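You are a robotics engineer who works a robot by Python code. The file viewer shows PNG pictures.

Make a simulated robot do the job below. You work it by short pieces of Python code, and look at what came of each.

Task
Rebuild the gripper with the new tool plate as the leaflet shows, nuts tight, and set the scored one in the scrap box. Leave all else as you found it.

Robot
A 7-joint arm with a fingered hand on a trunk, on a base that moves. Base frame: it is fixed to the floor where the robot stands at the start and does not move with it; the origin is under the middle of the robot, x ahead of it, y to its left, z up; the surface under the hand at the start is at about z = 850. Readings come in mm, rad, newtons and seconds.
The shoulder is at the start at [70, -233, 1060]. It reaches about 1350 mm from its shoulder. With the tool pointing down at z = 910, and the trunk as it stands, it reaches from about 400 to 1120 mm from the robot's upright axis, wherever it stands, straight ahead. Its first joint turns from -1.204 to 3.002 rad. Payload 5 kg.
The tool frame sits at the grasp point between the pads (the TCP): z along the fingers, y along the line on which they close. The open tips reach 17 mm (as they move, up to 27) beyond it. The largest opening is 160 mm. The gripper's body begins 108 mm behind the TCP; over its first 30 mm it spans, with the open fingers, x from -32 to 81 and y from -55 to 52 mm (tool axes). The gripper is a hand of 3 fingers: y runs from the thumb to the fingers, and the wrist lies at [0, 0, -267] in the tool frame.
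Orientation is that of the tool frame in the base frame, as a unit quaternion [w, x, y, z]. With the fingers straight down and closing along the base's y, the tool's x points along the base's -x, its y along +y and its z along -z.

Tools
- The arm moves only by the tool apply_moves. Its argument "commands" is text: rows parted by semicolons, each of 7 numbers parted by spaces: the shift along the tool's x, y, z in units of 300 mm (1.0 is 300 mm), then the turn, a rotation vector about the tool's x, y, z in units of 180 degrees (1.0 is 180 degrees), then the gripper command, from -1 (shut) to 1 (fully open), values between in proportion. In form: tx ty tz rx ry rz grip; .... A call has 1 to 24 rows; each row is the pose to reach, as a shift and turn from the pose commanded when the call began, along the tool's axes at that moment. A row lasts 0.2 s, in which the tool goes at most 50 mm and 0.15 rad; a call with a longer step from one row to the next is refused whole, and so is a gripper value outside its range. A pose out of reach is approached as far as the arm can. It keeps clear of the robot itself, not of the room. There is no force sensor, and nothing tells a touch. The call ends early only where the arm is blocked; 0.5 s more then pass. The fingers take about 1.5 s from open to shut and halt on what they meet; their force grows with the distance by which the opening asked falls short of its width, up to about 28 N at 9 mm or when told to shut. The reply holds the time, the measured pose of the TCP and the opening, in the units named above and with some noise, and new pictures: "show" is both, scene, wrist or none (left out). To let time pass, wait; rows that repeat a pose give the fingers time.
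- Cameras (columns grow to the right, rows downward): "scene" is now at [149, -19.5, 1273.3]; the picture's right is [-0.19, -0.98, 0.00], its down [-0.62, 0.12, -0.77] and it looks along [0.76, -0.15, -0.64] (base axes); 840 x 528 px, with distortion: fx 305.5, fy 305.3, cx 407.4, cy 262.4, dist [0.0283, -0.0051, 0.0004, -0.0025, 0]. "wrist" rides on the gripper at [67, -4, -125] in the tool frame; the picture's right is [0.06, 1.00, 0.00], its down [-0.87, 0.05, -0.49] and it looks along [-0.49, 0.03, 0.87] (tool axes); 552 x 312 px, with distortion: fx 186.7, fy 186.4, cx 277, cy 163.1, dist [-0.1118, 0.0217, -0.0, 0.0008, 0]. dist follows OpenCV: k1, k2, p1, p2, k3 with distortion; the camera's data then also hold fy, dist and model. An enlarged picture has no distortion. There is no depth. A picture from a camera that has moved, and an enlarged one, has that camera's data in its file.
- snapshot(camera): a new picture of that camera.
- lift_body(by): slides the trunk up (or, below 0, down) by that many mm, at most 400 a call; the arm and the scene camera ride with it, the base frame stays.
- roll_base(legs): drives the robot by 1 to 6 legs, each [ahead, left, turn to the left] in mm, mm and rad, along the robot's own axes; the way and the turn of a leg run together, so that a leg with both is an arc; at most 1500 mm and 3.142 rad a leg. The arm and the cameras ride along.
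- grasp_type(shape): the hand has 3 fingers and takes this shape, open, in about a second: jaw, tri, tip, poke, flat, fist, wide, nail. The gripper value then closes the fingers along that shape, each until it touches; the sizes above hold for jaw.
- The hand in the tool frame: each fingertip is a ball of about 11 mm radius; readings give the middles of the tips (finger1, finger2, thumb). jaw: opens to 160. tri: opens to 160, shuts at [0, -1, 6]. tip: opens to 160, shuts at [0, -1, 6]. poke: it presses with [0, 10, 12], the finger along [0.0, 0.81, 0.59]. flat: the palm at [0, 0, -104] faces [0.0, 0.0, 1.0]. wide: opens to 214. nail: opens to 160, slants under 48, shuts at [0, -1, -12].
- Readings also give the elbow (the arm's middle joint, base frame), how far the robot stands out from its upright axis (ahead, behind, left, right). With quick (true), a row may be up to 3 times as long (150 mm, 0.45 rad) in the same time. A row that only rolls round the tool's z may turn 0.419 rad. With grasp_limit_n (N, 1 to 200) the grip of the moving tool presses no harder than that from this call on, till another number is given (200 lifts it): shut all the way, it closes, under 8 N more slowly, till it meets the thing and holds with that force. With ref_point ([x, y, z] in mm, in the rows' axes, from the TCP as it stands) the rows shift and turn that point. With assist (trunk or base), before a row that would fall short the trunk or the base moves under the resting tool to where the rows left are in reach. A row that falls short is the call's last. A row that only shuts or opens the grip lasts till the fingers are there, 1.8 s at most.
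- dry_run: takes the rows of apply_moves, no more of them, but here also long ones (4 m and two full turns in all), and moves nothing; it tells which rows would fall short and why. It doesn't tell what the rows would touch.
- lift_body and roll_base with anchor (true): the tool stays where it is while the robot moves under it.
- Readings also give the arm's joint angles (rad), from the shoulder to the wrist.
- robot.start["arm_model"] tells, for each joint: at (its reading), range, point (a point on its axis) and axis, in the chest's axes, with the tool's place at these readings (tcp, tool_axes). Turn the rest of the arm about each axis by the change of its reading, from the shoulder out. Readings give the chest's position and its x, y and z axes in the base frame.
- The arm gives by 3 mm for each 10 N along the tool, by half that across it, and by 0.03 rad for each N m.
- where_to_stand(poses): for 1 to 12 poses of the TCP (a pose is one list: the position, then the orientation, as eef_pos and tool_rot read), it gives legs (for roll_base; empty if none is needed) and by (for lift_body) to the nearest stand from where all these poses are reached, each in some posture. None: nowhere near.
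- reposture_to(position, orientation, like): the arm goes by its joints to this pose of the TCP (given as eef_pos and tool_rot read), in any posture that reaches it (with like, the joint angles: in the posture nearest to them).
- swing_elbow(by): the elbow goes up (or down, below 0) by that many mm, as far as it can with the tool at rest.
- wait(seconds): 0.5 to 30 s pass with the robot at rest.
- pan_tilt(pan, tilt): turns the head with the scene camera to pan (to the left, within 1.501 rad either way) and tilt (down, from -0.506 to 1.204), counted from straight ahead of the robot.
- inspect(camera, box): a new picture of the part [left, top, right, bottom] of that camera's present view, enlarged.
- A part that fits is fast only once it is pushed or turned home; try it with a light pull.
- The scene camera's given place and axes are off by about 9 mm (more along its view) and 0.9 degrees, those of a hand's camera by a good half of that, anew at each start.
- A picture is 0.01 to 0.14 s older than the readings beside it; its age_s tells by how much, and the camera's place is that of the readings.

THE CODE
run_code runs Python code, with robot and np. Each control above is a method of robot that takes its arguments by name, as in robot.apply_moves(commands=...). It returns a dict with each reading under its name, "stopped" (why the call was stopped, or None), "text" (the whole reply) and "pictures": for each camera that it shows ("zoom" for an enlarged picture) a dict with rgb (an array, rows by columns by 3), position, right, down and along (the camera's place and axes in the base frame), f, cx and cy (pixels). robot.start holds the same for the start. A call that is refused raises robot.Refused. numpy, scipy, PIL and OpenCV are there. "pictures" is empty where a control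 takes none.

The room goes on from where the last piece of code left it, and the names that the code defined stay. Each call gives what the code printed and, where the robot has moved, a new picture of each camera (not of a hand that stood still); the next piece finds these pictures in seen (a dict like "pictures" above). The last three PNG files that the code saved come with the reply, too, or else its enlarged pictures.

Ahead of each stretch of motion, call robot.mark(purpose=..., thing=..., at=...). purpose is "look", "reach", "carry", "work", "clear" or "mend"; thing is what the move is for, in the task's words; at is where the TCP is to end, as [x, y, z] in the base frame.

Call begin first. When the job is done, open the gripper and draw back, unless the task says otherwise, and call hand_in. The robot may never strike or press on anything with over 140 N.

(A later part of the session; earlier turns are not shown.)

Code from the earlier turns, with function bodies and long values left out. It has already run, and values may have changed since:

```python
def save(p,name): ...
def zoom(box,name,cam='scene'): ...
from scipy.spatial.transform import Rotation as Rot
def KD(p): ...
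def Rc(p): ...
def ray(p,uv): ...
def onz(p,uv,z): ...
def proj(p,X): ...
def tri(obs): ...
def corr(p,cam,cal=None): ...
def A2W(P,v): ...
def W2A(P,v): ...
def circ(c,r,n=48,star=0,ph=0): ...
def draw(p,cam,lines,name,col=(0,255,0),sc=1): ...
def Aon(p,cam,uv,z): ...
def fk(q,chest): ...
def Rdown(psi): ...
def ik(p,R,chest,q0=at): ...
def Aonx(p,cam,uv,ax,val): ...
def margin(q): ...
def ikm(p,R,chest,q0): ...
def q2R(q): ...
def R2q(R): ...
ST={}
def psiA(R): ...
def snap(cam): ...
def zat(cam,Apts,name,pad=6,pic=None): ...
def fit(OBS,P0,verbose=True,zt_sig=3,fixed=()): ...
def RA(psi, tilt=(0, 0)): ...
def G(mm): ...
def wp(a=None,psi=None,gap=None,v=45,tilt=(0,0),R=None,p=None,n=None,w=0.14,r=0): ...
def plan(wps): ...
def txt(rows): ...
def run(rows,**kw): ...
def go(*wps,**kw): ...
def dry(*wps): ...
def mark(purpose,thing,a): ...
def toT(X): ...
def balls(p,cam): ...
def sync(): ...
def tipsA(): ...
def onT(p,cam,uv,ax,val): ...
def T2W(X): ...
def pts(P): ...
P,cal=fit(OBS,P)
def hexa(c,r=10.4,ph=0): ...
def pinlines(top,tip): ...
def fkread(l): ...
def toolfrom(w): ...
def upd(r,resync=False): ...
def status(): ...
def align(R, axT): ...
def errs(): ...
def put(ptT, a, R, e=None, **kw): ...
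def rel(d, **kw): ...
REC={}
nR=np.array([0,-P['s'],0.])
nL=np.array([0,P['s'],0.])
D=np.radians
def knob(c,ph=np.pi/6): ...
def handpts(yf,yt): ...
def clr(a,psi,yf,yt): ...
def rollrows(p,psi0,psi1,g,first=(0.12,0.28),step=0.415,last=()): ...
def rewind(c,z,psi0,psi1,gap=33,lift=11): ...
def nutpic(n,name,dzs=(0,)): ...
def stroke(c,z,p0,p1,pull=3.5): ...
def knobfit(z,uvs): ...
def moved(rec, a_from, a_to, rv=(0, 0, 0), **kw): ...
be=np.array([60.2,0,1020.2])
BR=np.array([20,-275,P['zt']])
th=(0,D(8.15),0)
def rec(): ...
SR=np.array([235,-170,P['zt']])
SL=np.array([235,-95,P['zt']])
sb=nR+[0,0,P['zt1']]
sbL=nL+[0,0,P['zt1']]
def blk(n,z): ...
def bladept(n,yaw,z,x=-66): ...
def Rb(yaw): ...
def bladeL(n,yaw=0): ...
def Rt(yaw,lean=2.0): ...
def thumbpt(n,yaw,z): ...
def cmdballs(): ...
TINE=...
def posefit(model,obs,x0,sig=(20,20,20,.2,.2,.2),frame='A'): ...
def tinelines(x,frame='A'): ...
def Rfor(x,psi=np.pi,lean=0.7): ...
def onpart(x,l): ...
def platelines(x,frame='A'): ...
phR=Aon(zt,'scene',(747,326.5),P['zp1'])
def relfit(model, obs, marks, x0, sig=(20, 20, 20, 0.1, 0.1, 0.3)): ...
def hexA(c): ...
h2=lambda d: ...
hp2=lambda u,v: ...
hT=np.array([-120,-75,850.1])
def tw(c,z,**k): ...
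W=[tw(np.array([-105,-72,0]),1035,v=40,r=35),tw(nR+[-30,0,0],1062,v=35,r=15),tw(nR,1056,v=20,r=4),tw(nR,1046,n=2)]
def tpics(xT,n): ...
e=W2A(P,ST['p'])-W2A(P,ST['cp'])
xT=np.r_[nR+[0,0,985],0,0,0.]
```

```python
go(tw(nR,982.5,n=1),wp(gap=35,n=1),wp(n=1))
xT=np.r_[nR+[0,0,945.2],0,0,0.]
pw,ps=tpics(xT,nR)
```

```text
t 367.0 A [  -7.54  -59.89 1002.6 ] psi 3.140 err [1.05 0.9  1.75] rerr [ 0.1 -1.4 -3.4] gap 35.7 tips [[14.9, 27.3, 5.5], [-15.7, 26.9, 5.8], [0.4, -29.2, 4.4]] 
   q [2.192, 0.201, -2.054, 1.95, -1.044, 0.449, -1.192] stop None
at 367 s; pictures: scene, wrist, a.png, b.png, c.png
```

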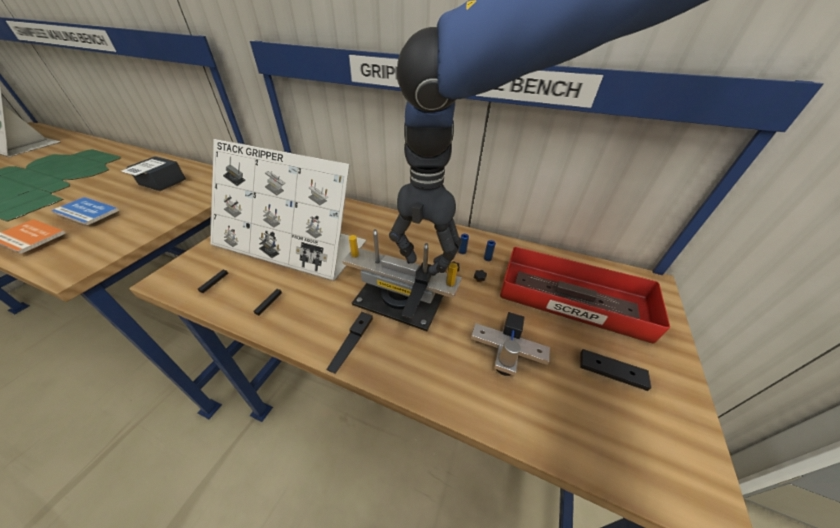

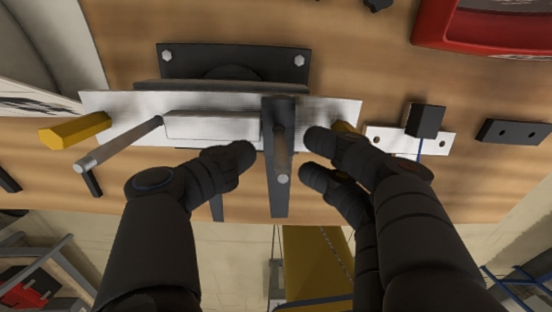

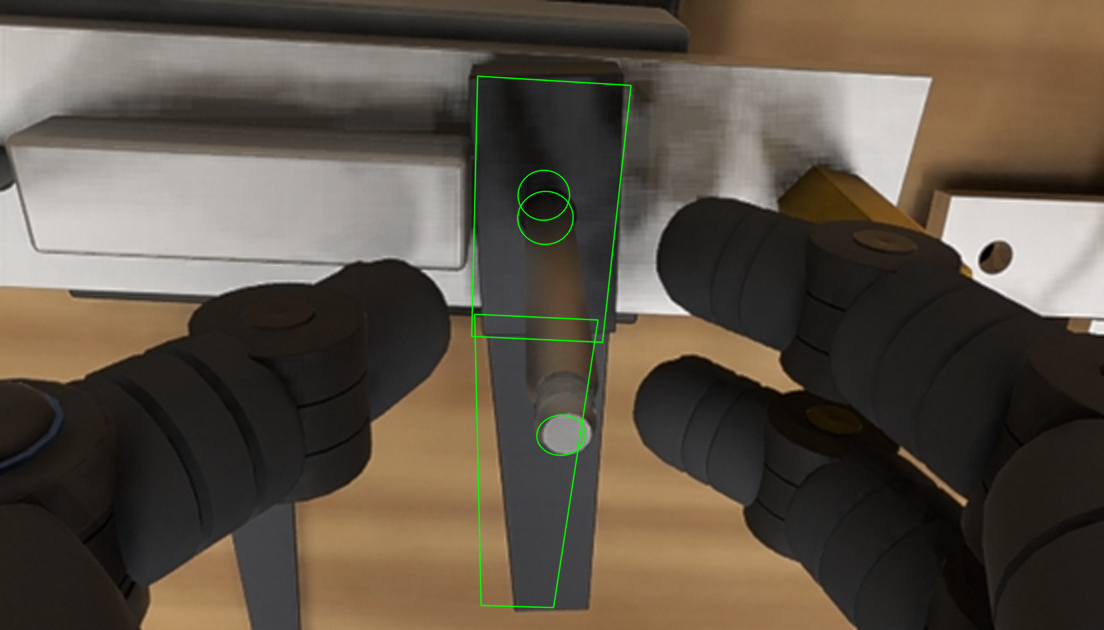

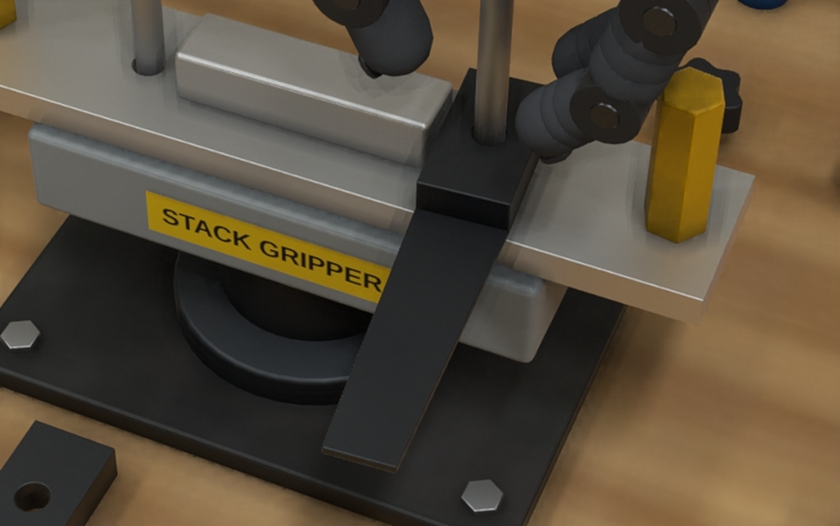

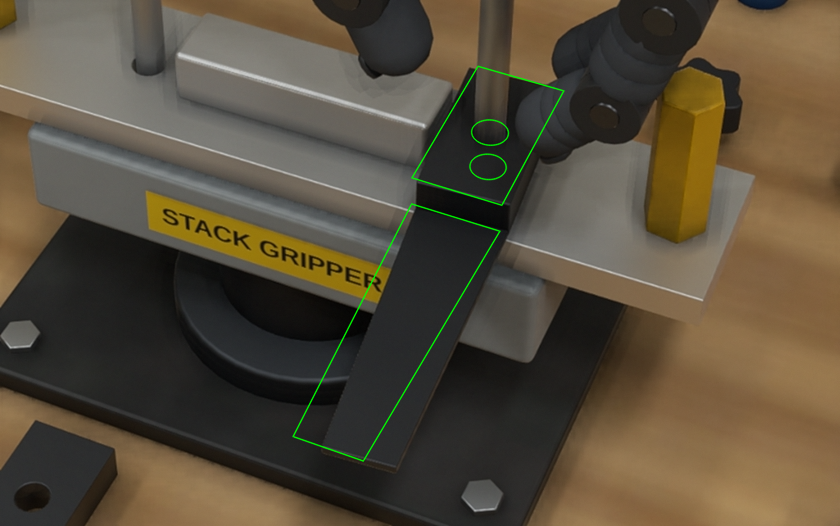

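```python
x=posefit(TINE,[(ps,'scene',dict(tL=(323,450),tR=(397,467),FL=(418,183),FR=(510,207),BL=(470,69)))],xT,sig=(1,1,.5,.02,.02,.3))
fk=np.array([-93,-60.6,952.6])
mark('work','right tine',fk)
W=[wp([-55,-61,999],D(180),gap=42,v=25,r=15),wp(fk+[0,-3,18],v=25,r=6),wp(fk+[0,-3,0],n=2),wp(fk+[0,-1,0],gap=34,n=1),wp(fk,gap=27.5,n=1),wp(n=1)]
dry(*W); go(*W)
pw,ps=tpics(xT,nR)
```

```text
pos [ -0.8  -60.44 944.99] deg [0.14 0.46 4.44] sd [0.62 0.34 0.51] [0.89 0.38 0.18] maxres 2.2
9 rows
every row is in reach
fingertips at the last pose, as now bent (base frame): [[401.0, 55.0, 947.0], [372.0, 63.0, 947.0], [400.0, 114.0, 949.0]]
t 369.3 A [-92.92 -60.07 954.37] psi 3.138 err [0.08 0.53 1.77] rerr [ 0.8 -3.4 -3.3] gap 26.8 tips [[15.2, 21.9, 5.9], [-15.6, 21.9, 5.6], [0.5, -20.9, 2.9]] 
   q [2.14, 0.173, -2.012, 2.114, -1.009, 0.309, -1.0] stop None
at 369 s; pictures: scene, wrist, a.png, b.png, c.png
```

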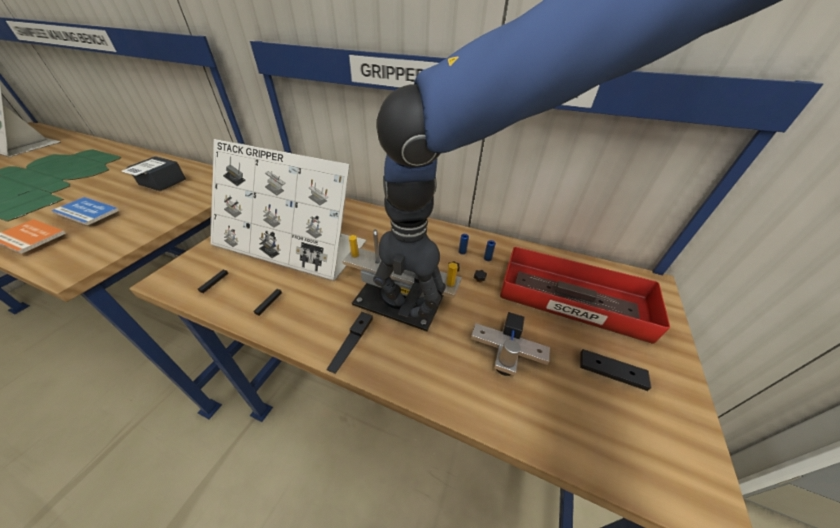

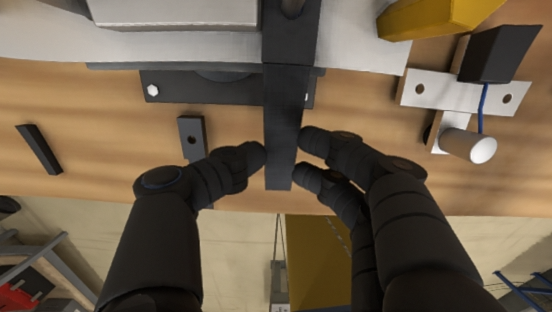

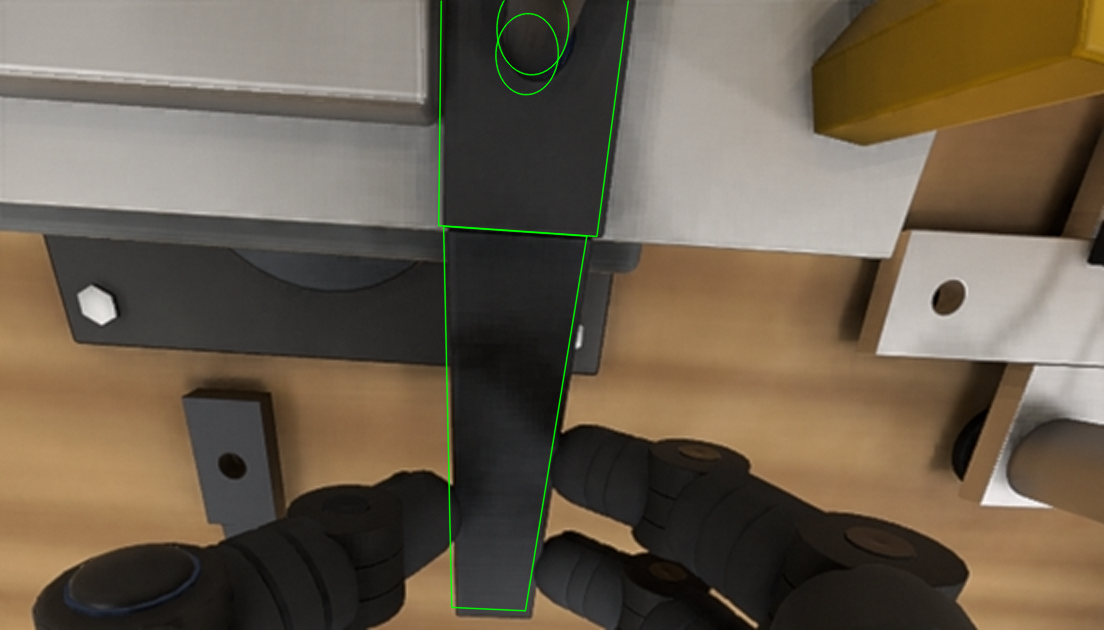

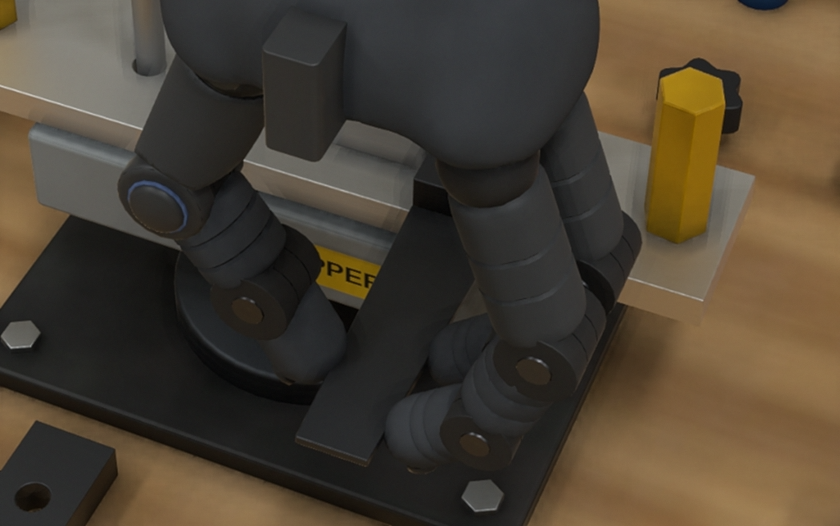

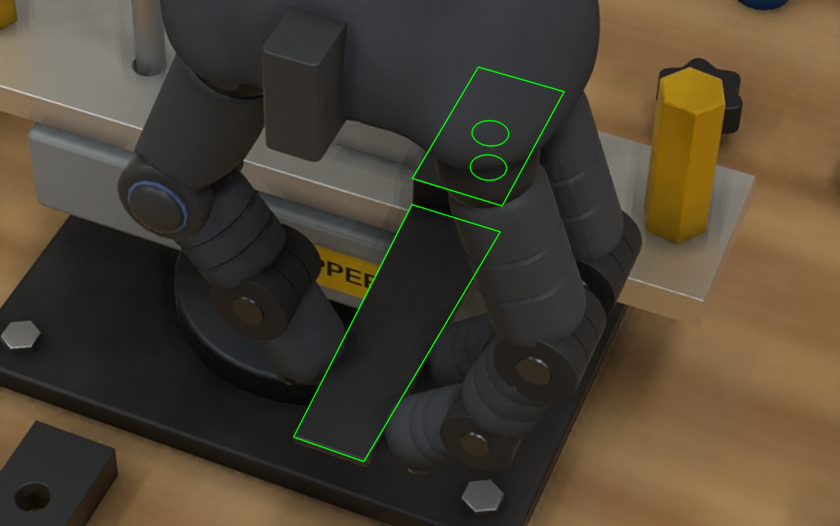

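```python
tp=W2A(P,REC['tLT']['cp'])+[-9.5,0,-1.2]; tR=REC['tLT']['cR']
mark('clear','right tine',fk+[0,0,30])
go(wp(gap=40,n=1),wp(fk+[-5,0,32],gap=46,v=20))
mark('reach','left tine',tp)
W=[wp([-115,0,990],v=35,r=20),wp(tp+[0,-2,100],R=tR,v=35,r=25),wp(tp+[0,0,40],v=30)]
go(*W)
xT=np.array([-120,45,850.1,0,0,0.])
pw=zat('wrist',[[-90,75,850],[-90,15,850],[-250,75,850],[-250,15,850]],'a.png',pad=10)
draw(pw,'wrist',tinelines(xT),'a.png',sc=2)
ps=zat('scene',[[-90,75,850],[-90,15,880],[-250,75,850],[-250,15,850]],'b.png',pad=6)
draw(ps,'scene',tinelines(xT),'b.png')
```

```text
t 370.6 A [-98.29 -57.51 985.95] psi 3.138 err [-0.29  3.09  1.35] rerr [ 1.7 -3.7 -3.7] gap 44.5 tips [[15.3, 34.1, 7.4], [-15.4, 32.7, 6.4], [-0.2, -34.2, 4.9]] 
   q [2.176, 0.183, -1.976, 2.119, -1.028, 0.36, -0.993] stop None
t 372.5 A [-129.98   46.62  910.76] psi 3.141 err [-1.42  2.03  2.15] rerr [ 0.2  0.9 -1.7] gap 44.6 tips [[15.2, 34.0, 7.6], [-15.4, 32.7, 6.4], [0.4, -34.6, 4.9]] 
   q [2.065, -0.035, -1.993, 1.957, -0.986, 0.316, -0.932] stop None
at 373 s; pictures: scene, wrist, a.png, b.png
```

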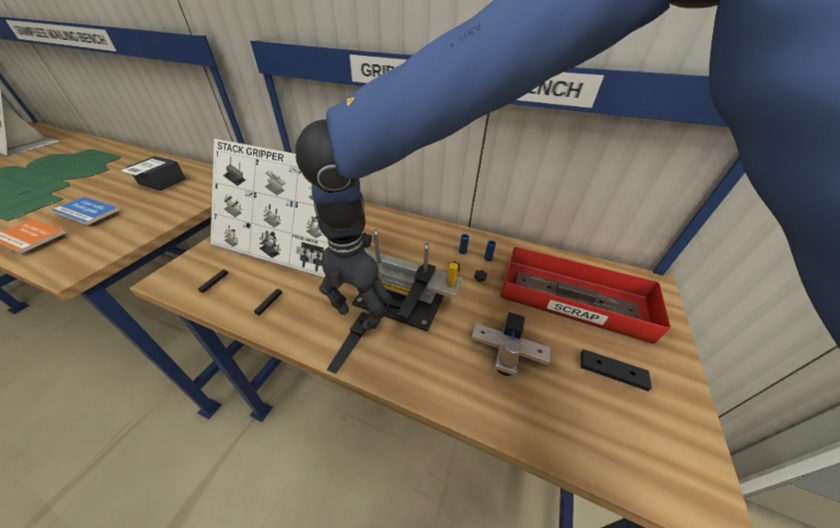

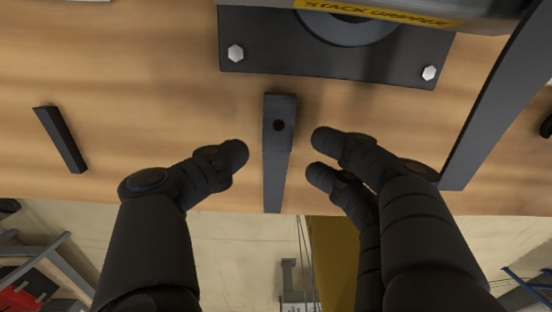

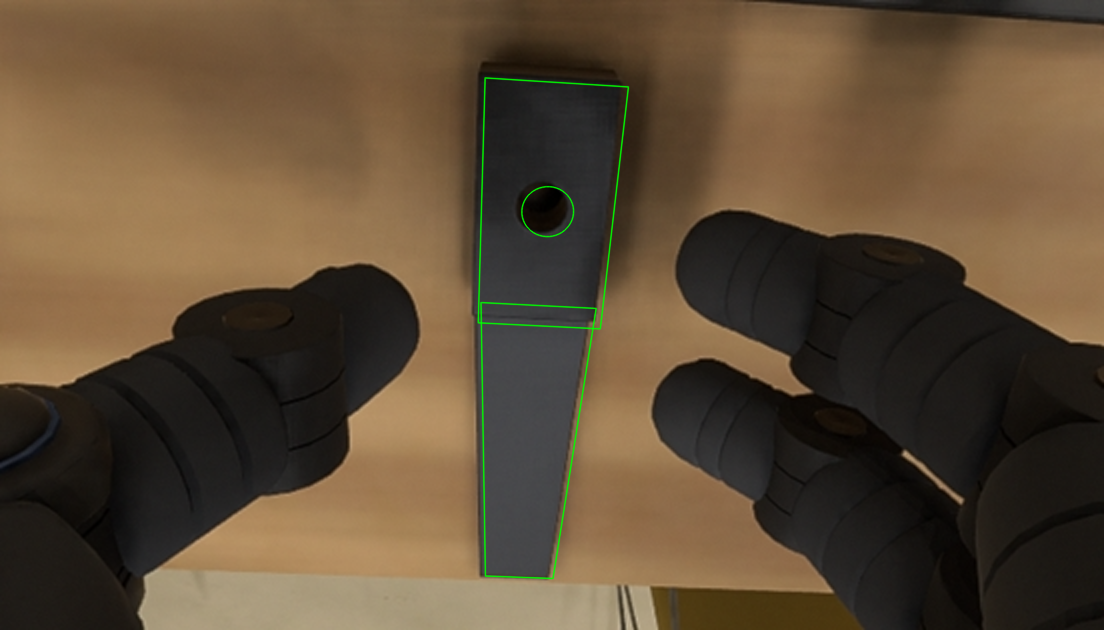

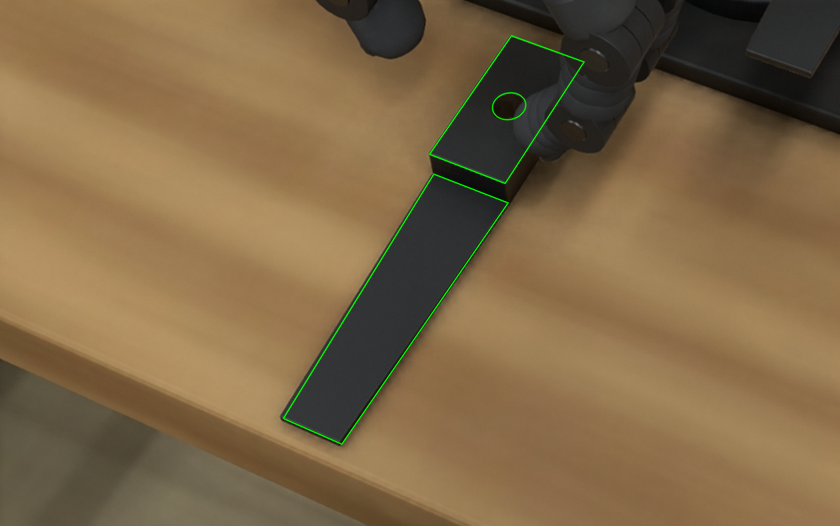

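```python
go(wp(tp+[0,0,9],v=20),wp(tp,n=2),wp(gap=0,n=1),wp(n=1))
REC['tLg']=rec(); print(tipsA())
hT=np.array([-119.8,45.4,850.1])
def tw(c,z,**k): return moved(REC['tLg'],hT,c+[0,0,z],**k)
if 25<ST['r']['finger_gap']<30:
    mark('carry','left tine',[-8,60,985])
    go(wp(tp+[0,0,8],n=2),wp(tp+[0,0,35],v=20),tw(np.array([-105,50,0]),1035,v=40,r=35),tw(nL+[-30,0,0],1062,v=35,r=15),tw(nL,1056,v=20,r=4),tw(nL,1046,n=2))
    xT=np.r_[nL+[0,0,1046],0,0,0.]
    pw,ps=tpics(xT,nL)
```

```text
t 374.9 A [-128.71   45.74  869.89] psi 3.139 err [-0.16  1.15  1.28] rerr [-0.9 -0.3 -3.5] gap 25.2 tips [[15.0, 21.7, 6.3], [-15.2, 23.0, 6.6], [0.5, -24.4, 3.7]] 
   q [2.012, -0.051, -2.028, 1.946, -0.974, 0.258, -0.939] stop None
[[-113.88   23.94  863.54]
 [-144.08   22.73  863.72]
 [-128.2    70.11  865.97]]
t 378.3 A [  -9.22   60.31 1066.06] psi 3.140 err [-0.47  1.05  1.55] rerr [ 0.1 -0.6 -2.3] gap 24.9 tips [[15.0, 21.7, 6.3], [-15.2, 23.0, 6.6], [0.5, -24.4, 3.7]] 
   q [2.225, 0.021, -1.991, 1.705, -1.082, 0.607, -1.213] stop None
at 378 s; pictures: scene, wrist, a.png, b.png, c.png
```

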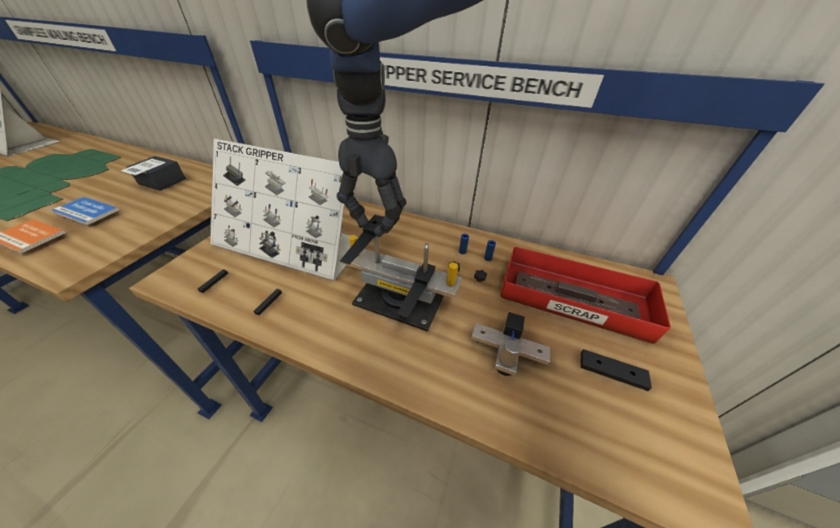

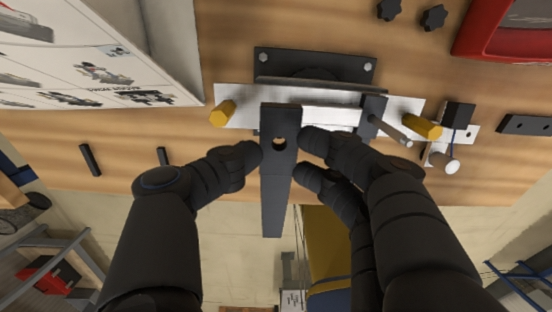

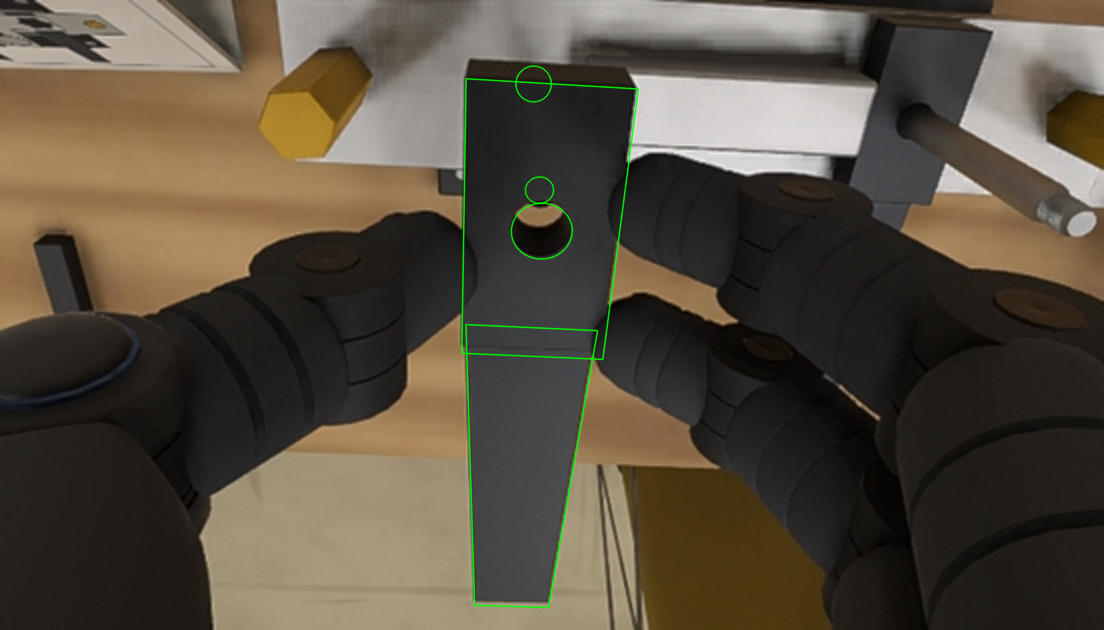

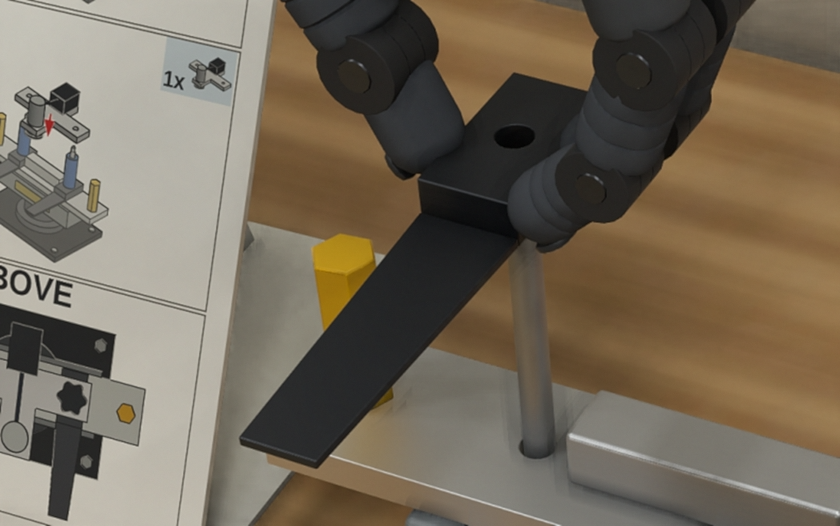

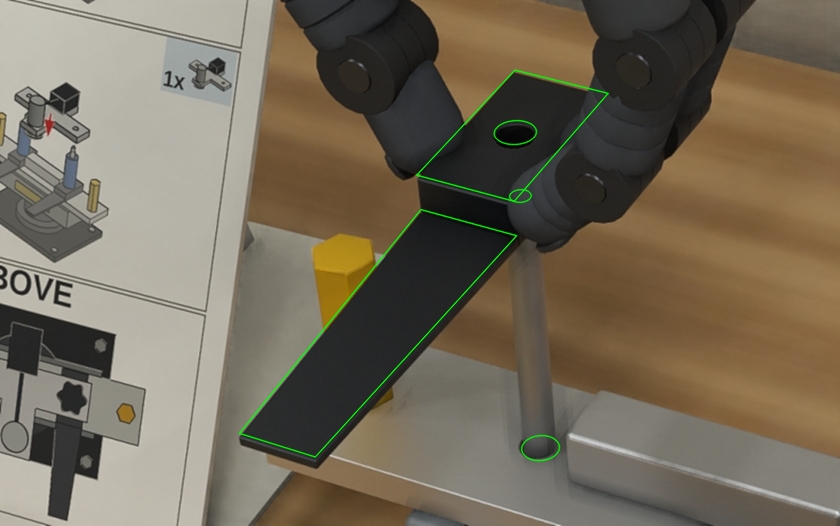

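```python
go(tw(nL,1034,n=2),tw(nL,1022,n=3))
e=W2A(P,ST['p'])-W2A(P,ST['cp'])
if e[2]<3.8:
    go(tw(nL,980,v=14),tw(nL,970,n=2))
xT=np.r_[nL+[0,0,969.5],0,0,0.]
pw,ps=tpics(xT,nL)
ps=zat('scene',[nL+[0,-50,945],nL+[0,80,945],nL+[0,80,1020],nL+[0,-30,1030]],'b.png',pad=6)
```

```text
t 379.6 A [  -9.31   60.11 1042.74] psi 3.142 err [-0.55  0.84  2.23] rerr [-3.   0.4 -0.2] gap 24.9 tips [[15.0, 21.7, 6.3], [-15.2, 23.0, 6.6], [0.5, -24.4, 3.7]] 
   q [2.204, 0.014, -2.012, 1.716, -1.056, 0.581, -1.199] stop None
t 380.9 A [ -9.19  61.36 991.79] psi 3.137 err [-0.44  2.09  3.28] rerr [-2.   1.1 -5.3] gap 25.4 tips [[15.0, 21.7, 6.3], [-15.4, 22.2, 5.4], [0.5, -24.4, 3.7]] 
   q [2.142, 0.005, -2.033, 1.73, -1.033, 0.508, -1.18] stop None
at 381 s; pictures: scene, wrist, a.png, c.png, b.png
```

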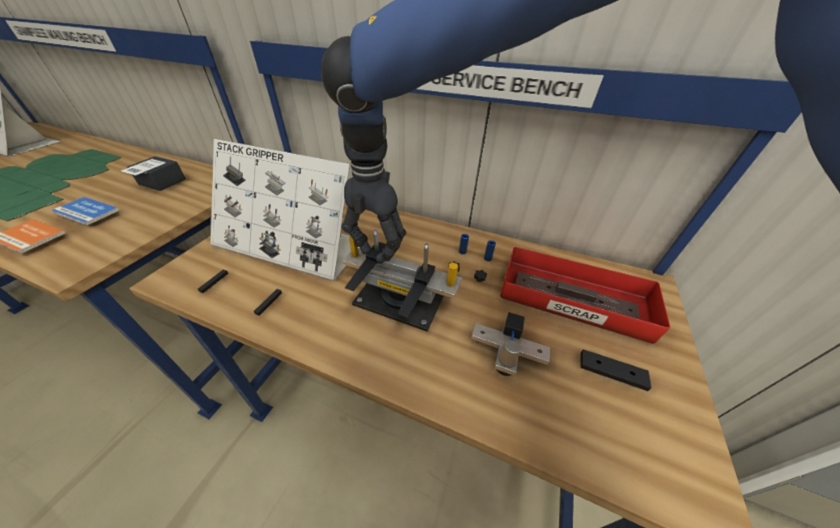

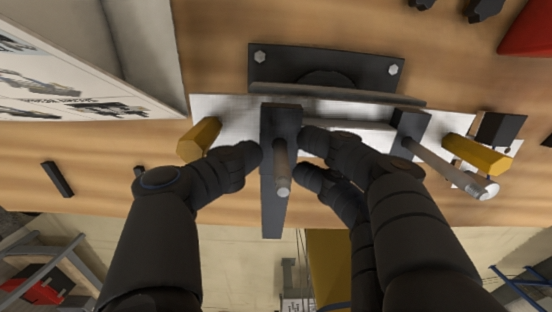

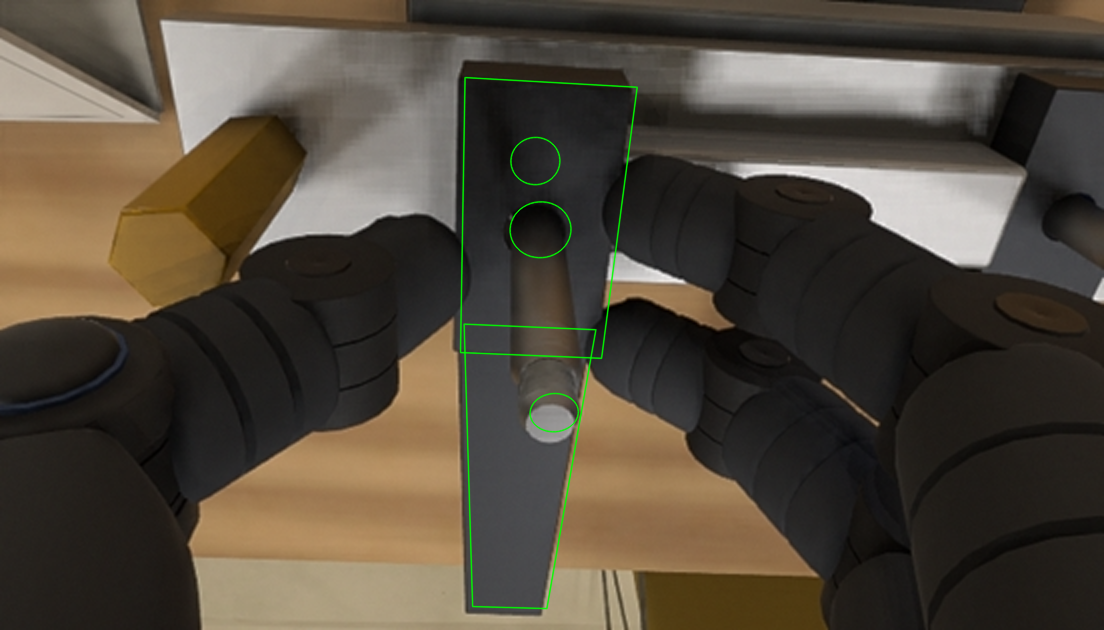

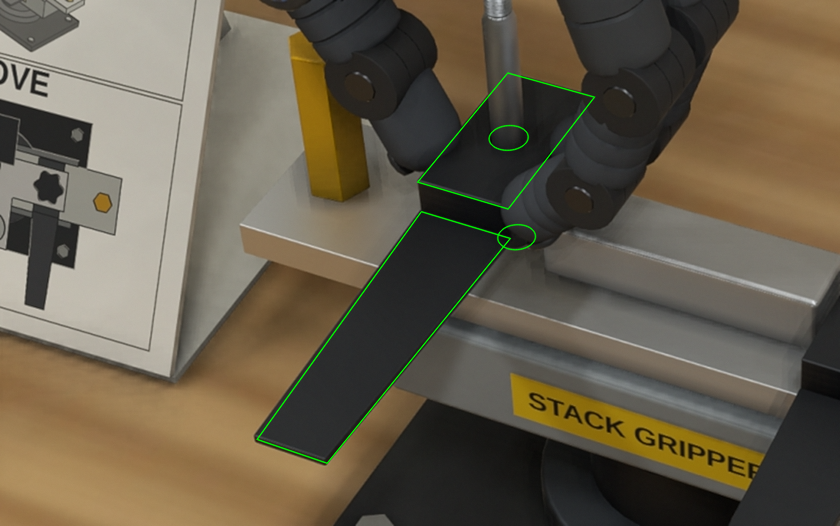

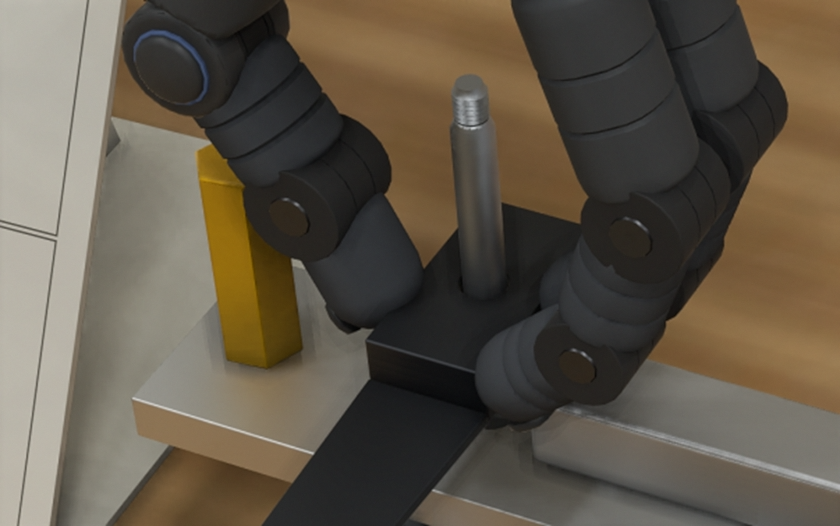

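```python
go(moved(REC['tLg'],hT,nL+[0,0.3,968.5],rv=(0,0,D(-2)),n=1),wp(gap=33,n=1),wp(n=1))
xT=np.r_[nL+[0,0,945.2],0,0,0.]
pw,ps=tpics(xT,nL)
```

```text
t 382.2 A [ -8.47  60.14 990.19] psi 3.105 err [0.31 0.26 3.18] rerr [-1.3  2.6 -1.9] gap 32.2 tips [[15.3, 27.1, 6.7], [-15.1, 26.1, 6.3], [0.1, -27.8, 5.0]] 
   q [2.135, 0.007, -2.03, 1.73, -1.038, 0.503, -1.148] stop None
at 382 s; pictures: scene, wrist, a.png, b.png, c.png
```

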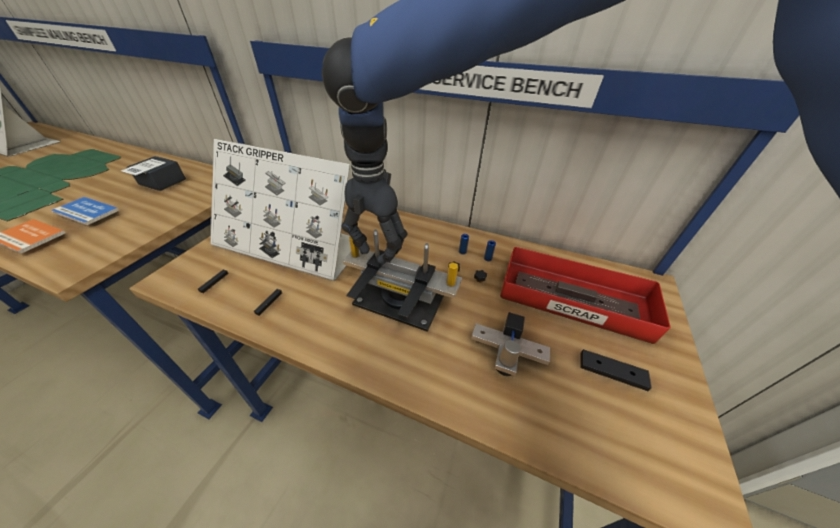

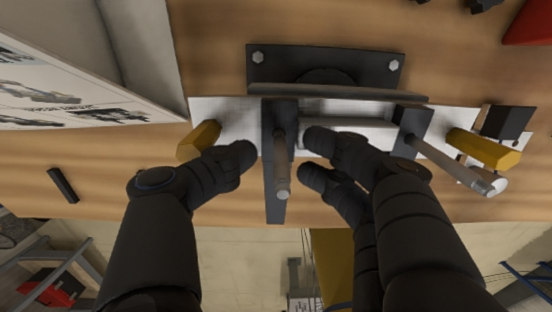

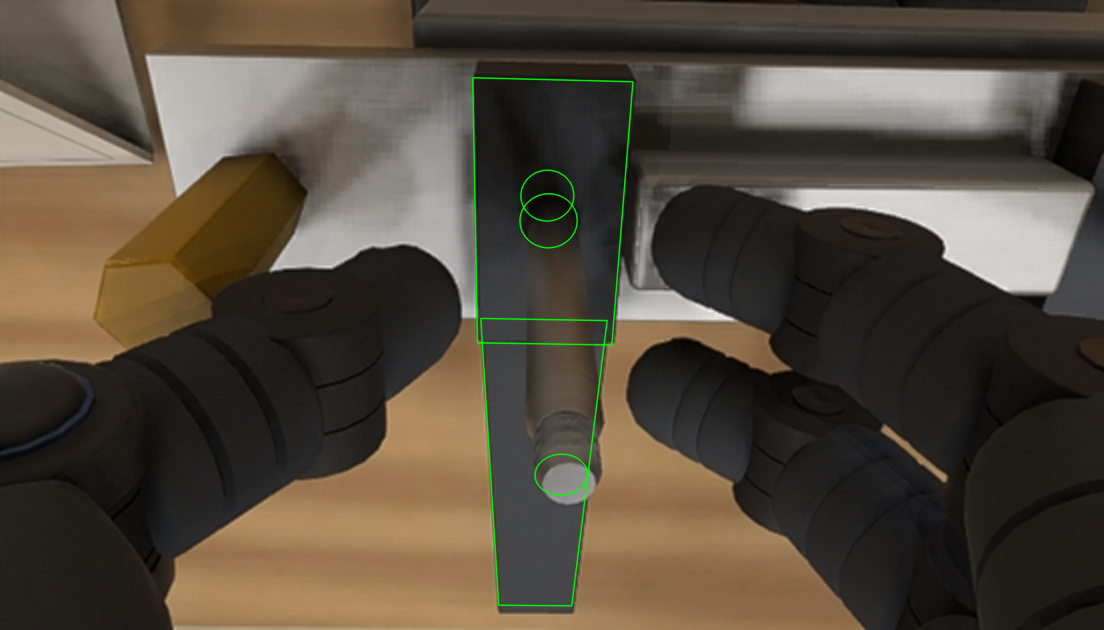

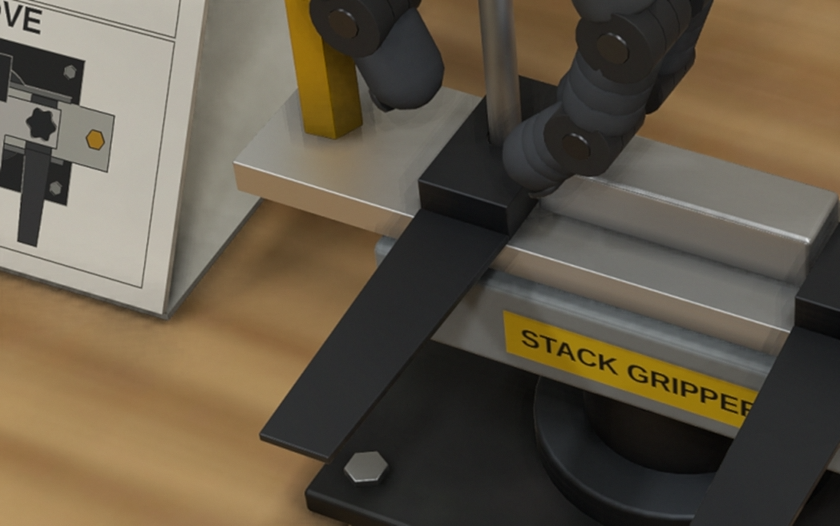

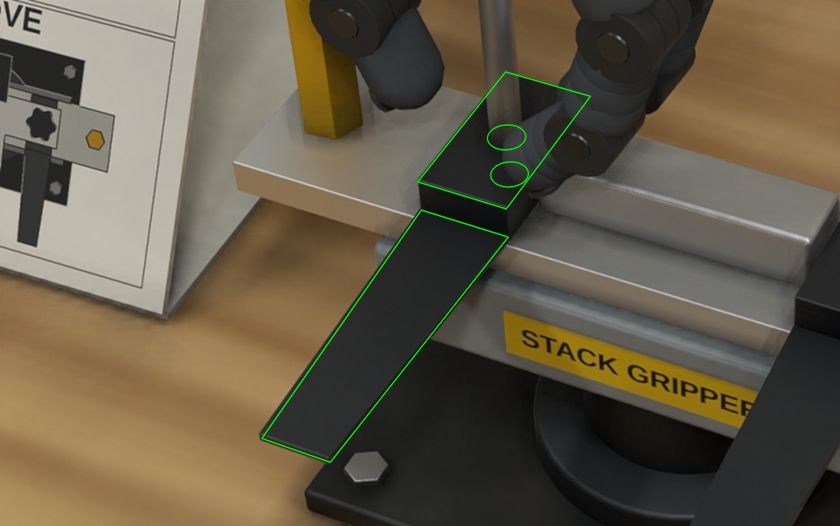

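```python
Rz_=Rot.from_rotvec([0,0,-P['yaw']]).as_matrix()
def pr(k):
    r_=REC[k]; print(k,W2A(P,r_['cp']),round(np.degrees(psiA(r_['cR'])),2),'zaxis',(Rz_@r_['cR'][:,2]*100),'meas',W2A(P,r_['p']))
for k in ['spR0','spRT','spL0','spLT','bridge0','bridgeT','nutR','nutL']: pr(k)
print(sb,sbL,SR,SL,be,BR,th)
def spl(c,z0): return [A2W(P,circ(np.r_[c[:2],z0],10)),A2W(P,circ(np.r_[c[:2],z0+60],10)),A2W(P,circ(np.r_[c[:2],z0+60],5.5))]
ps=zat('scene',[[250,-80,850],[250,-80,915],[220,-190,850],[250,-190,915],[120,-80,850],[120,-190,850]],'b.png',pad=4)
draw(ps,'scene',spl(np.array(SR),850.1)+spl(np.array(SL),850.1),'c.png')
```

```text
spR0 [  3.88 -60.58 995.76] 90.0 zaxis [ -5.23   0.   -99.86] meas [  2.64 -60.79 997.65]
spRT [ 238.88 -170.5   884.93] 90.0 zaxis [ -5.23   0.   -99.86] meas [ 236.61 -171.67  887.71]
spL0 [  3.88  59.58 995.76] 90.0 zaxis [ -5.23   0.   -99.86] meas [  3.36  57.68 996.38]
spLT [238.88 -95.5  883.73] 90.0 zaxis [ -5.23   0.   -99.86] meas [237.59 -95.84 885.11]
bridge0 [  -1.5    0.  1053.4] 90.0 zaxis [   0.    0. -100.] meas [  -2.35    0.05 1053.69]
bridgeT [ -36.37 -275.    890.91] 90.0 zaxis [-14.18   0.   -98.99] meas [ -37.76 -274.61  892.94]
nutR [ 140.  -170.   874.6] 120.0 zaxis [   0.    0. -100.] meas [ 139.08 -170.24  876.68]
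nutL [140.  -95.  875.1] 120.0 zaxis [   0.    0. -100.] meas [139.77 -94.03 878.59]
[  0.   -60.08 960.12] [  0.    60.08 960.12] [ 235.  -170.   850.1] [235.  -95.  850.1] [  60.2    0.  1020.2] [  20.  -275.   850.1] (0, np.float64(0.14224433403753786), 0)
at 382 s; pictures: b.png, c.png
```

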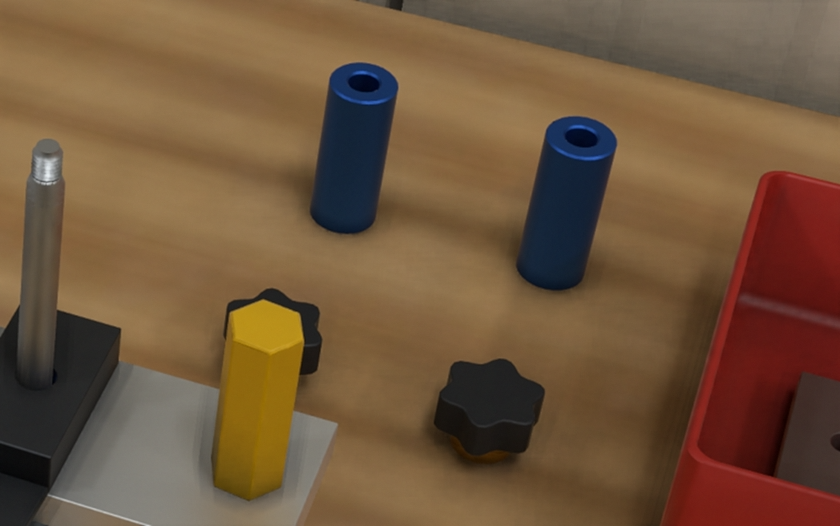

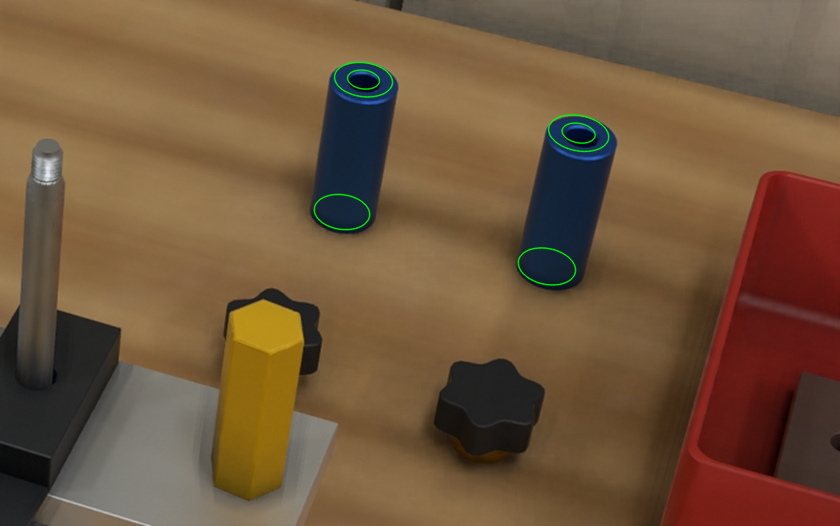

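```python
sp=W2A(P,REC['spLT']['cp'])+[-0.3,-0.2,0.5]; sR=REC['spLT']['cR']
mark('clear','left tine',[20,60,1070])
W=[wp([-5,59,1030],v=25,r=15),wp([25,56,1075],D(172),gap=42,v=35,r=25)]
mark('reach','left spacer',sp)
W+=[wp([190,-70,1040],D(105),v=45,r=50),wp(sp+[0,0,58],R=sR,v=35)]
dry(*W); go(*W)
def spl(c,z0): return [A2W(P,circ(np.r_[c[:2],z0],11.7)),A2W(P,circ(np.r_[c[:2],z0+60],11.2)),A2W(P,circ(np.r_[c[:2],z0+60],5.7))]
pw=zat('wrist',[[265,-70,850],[205,-70,915],[205,-200,850],[265,-200,915]],'a.png',pad=8)
draw(pw,'wrist',spl(np.array(SR),850.1)+spl(np.array(SL),850.1),'a.png',sc=2)
```

```text
17 rows
every row is in reach
fingertips at the last pose, as now bent (base frame): [[677.0, -33.0, 938.0], [685.0, -4.0, 939.0], [734.0, -31.0, 937.0]]
t 386.1 A [237.03 -95.14 944.78] psi 1.568 err [-1.55  0.56  2.55] rerr [ 1.   3.2 -2.5] gap 41.6 tips [[15.0, 30.4, 7.5], [-15.6, 31.9, 5.5], [-0.1, -33.1, 5.4]] 
   q [1.948, 0.225, -2.091, 1.367, -1.232, 0.492, -0.215] stop None
at 386 s; pictures: scene, wrist, a.png
```

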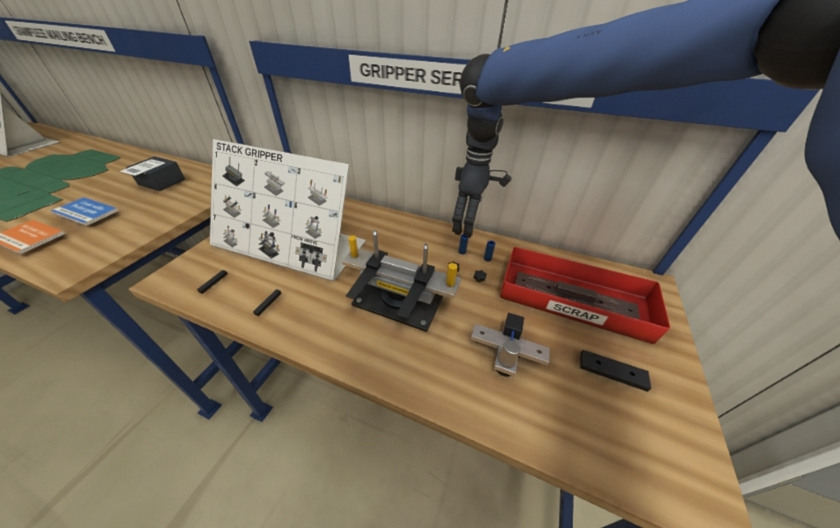

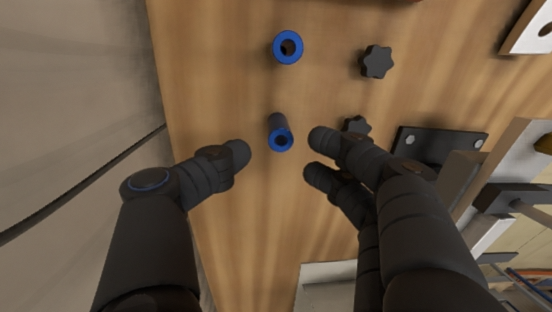

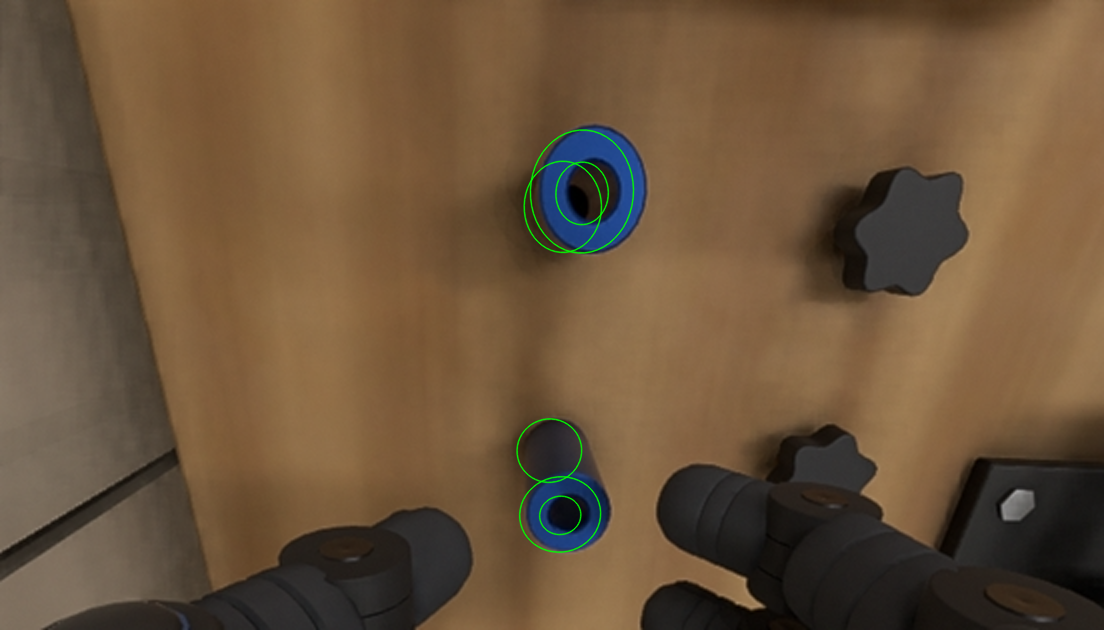

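```python
sp=sp+[-1.2,0,0]
go(wp(sp+[0,0,10],v=25),wp(sp,n=2),wp(gap=0,n=1),wp(n=1))
REC['spLg']=rec()
sg=np.array([233.6,-95.3,850.1])
def sw(c,z,**k): return moved(REC['spLg'],sg,np.r_[c[:2],z],**k)
def spics(c,z):
    L=spl(c,z)+[A2W(P,circ(np.r_[c[:2],1039.7],3)),A2W(P,circ(np.r_[c[:2],960.1],5))]
    pw=zat('wrist',np.r_[c[:2],z]+np.array([[35,25,60],[-35,25,60],[35,-25,-90],[-35,-25,-90]]),'a.png',pad=6)
    draw(pw,'wrist',L,'a.png',sc=2)
    ps=zat('scene',np.r_[c[:2],z]+np.array([[15,25,65],[-15,25,-30],[15,-25,65],[-15,-25,-30]]),'b.png',pad=4)
    draw(ps,'scene',L,'c.png')
    return pw,ps
if ST['r']['finger_gap']>8:
    mark('carry','left spacer',[4,60,996])
    go(wp(sp+[0,0,8],n=1),wp(sp+[-5,3,90],v=35,r=40),sw(np.array([90,10]),1066,v=45,r=40),sw(nL,1060,v=30,r=6),sw(nL,1046,n=2))
    pw,ps=spics(nL,1046)
```

```text
t 388.9 A [238.25 -94.08 886.67] psi 1.568 err [0.86 1.62 2.44] rerr [ 1.5 -0.3 -2.4] gap 11.5 tips [[14.7, 14.6, 6.6], [-14.5, 16.2, 6.3], [-0.3, -17.0, 4.0]] 
   q [1.88, 0.229, -2.096, 1.374, -1.192, 0.426, -0.197] stop None
t 392.2 A [   3.     58.79 1080.83] psi 1.569 err [-0.79 -0.89  0.7 ] rerr [ 0.6  2.  -2.2] gap 0.3 tips [[14.8, 2.6, 4.6], [-14.8, 4.6, 3.8], [-0.1, -5.2, 2.0]] 
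   q [2.159, 0.054, -1.906, 1.648, -1.21, 0.609, 0.269] stop None
at 392 s; pictures: scene, wrist, a.png, b.png, c.png
```

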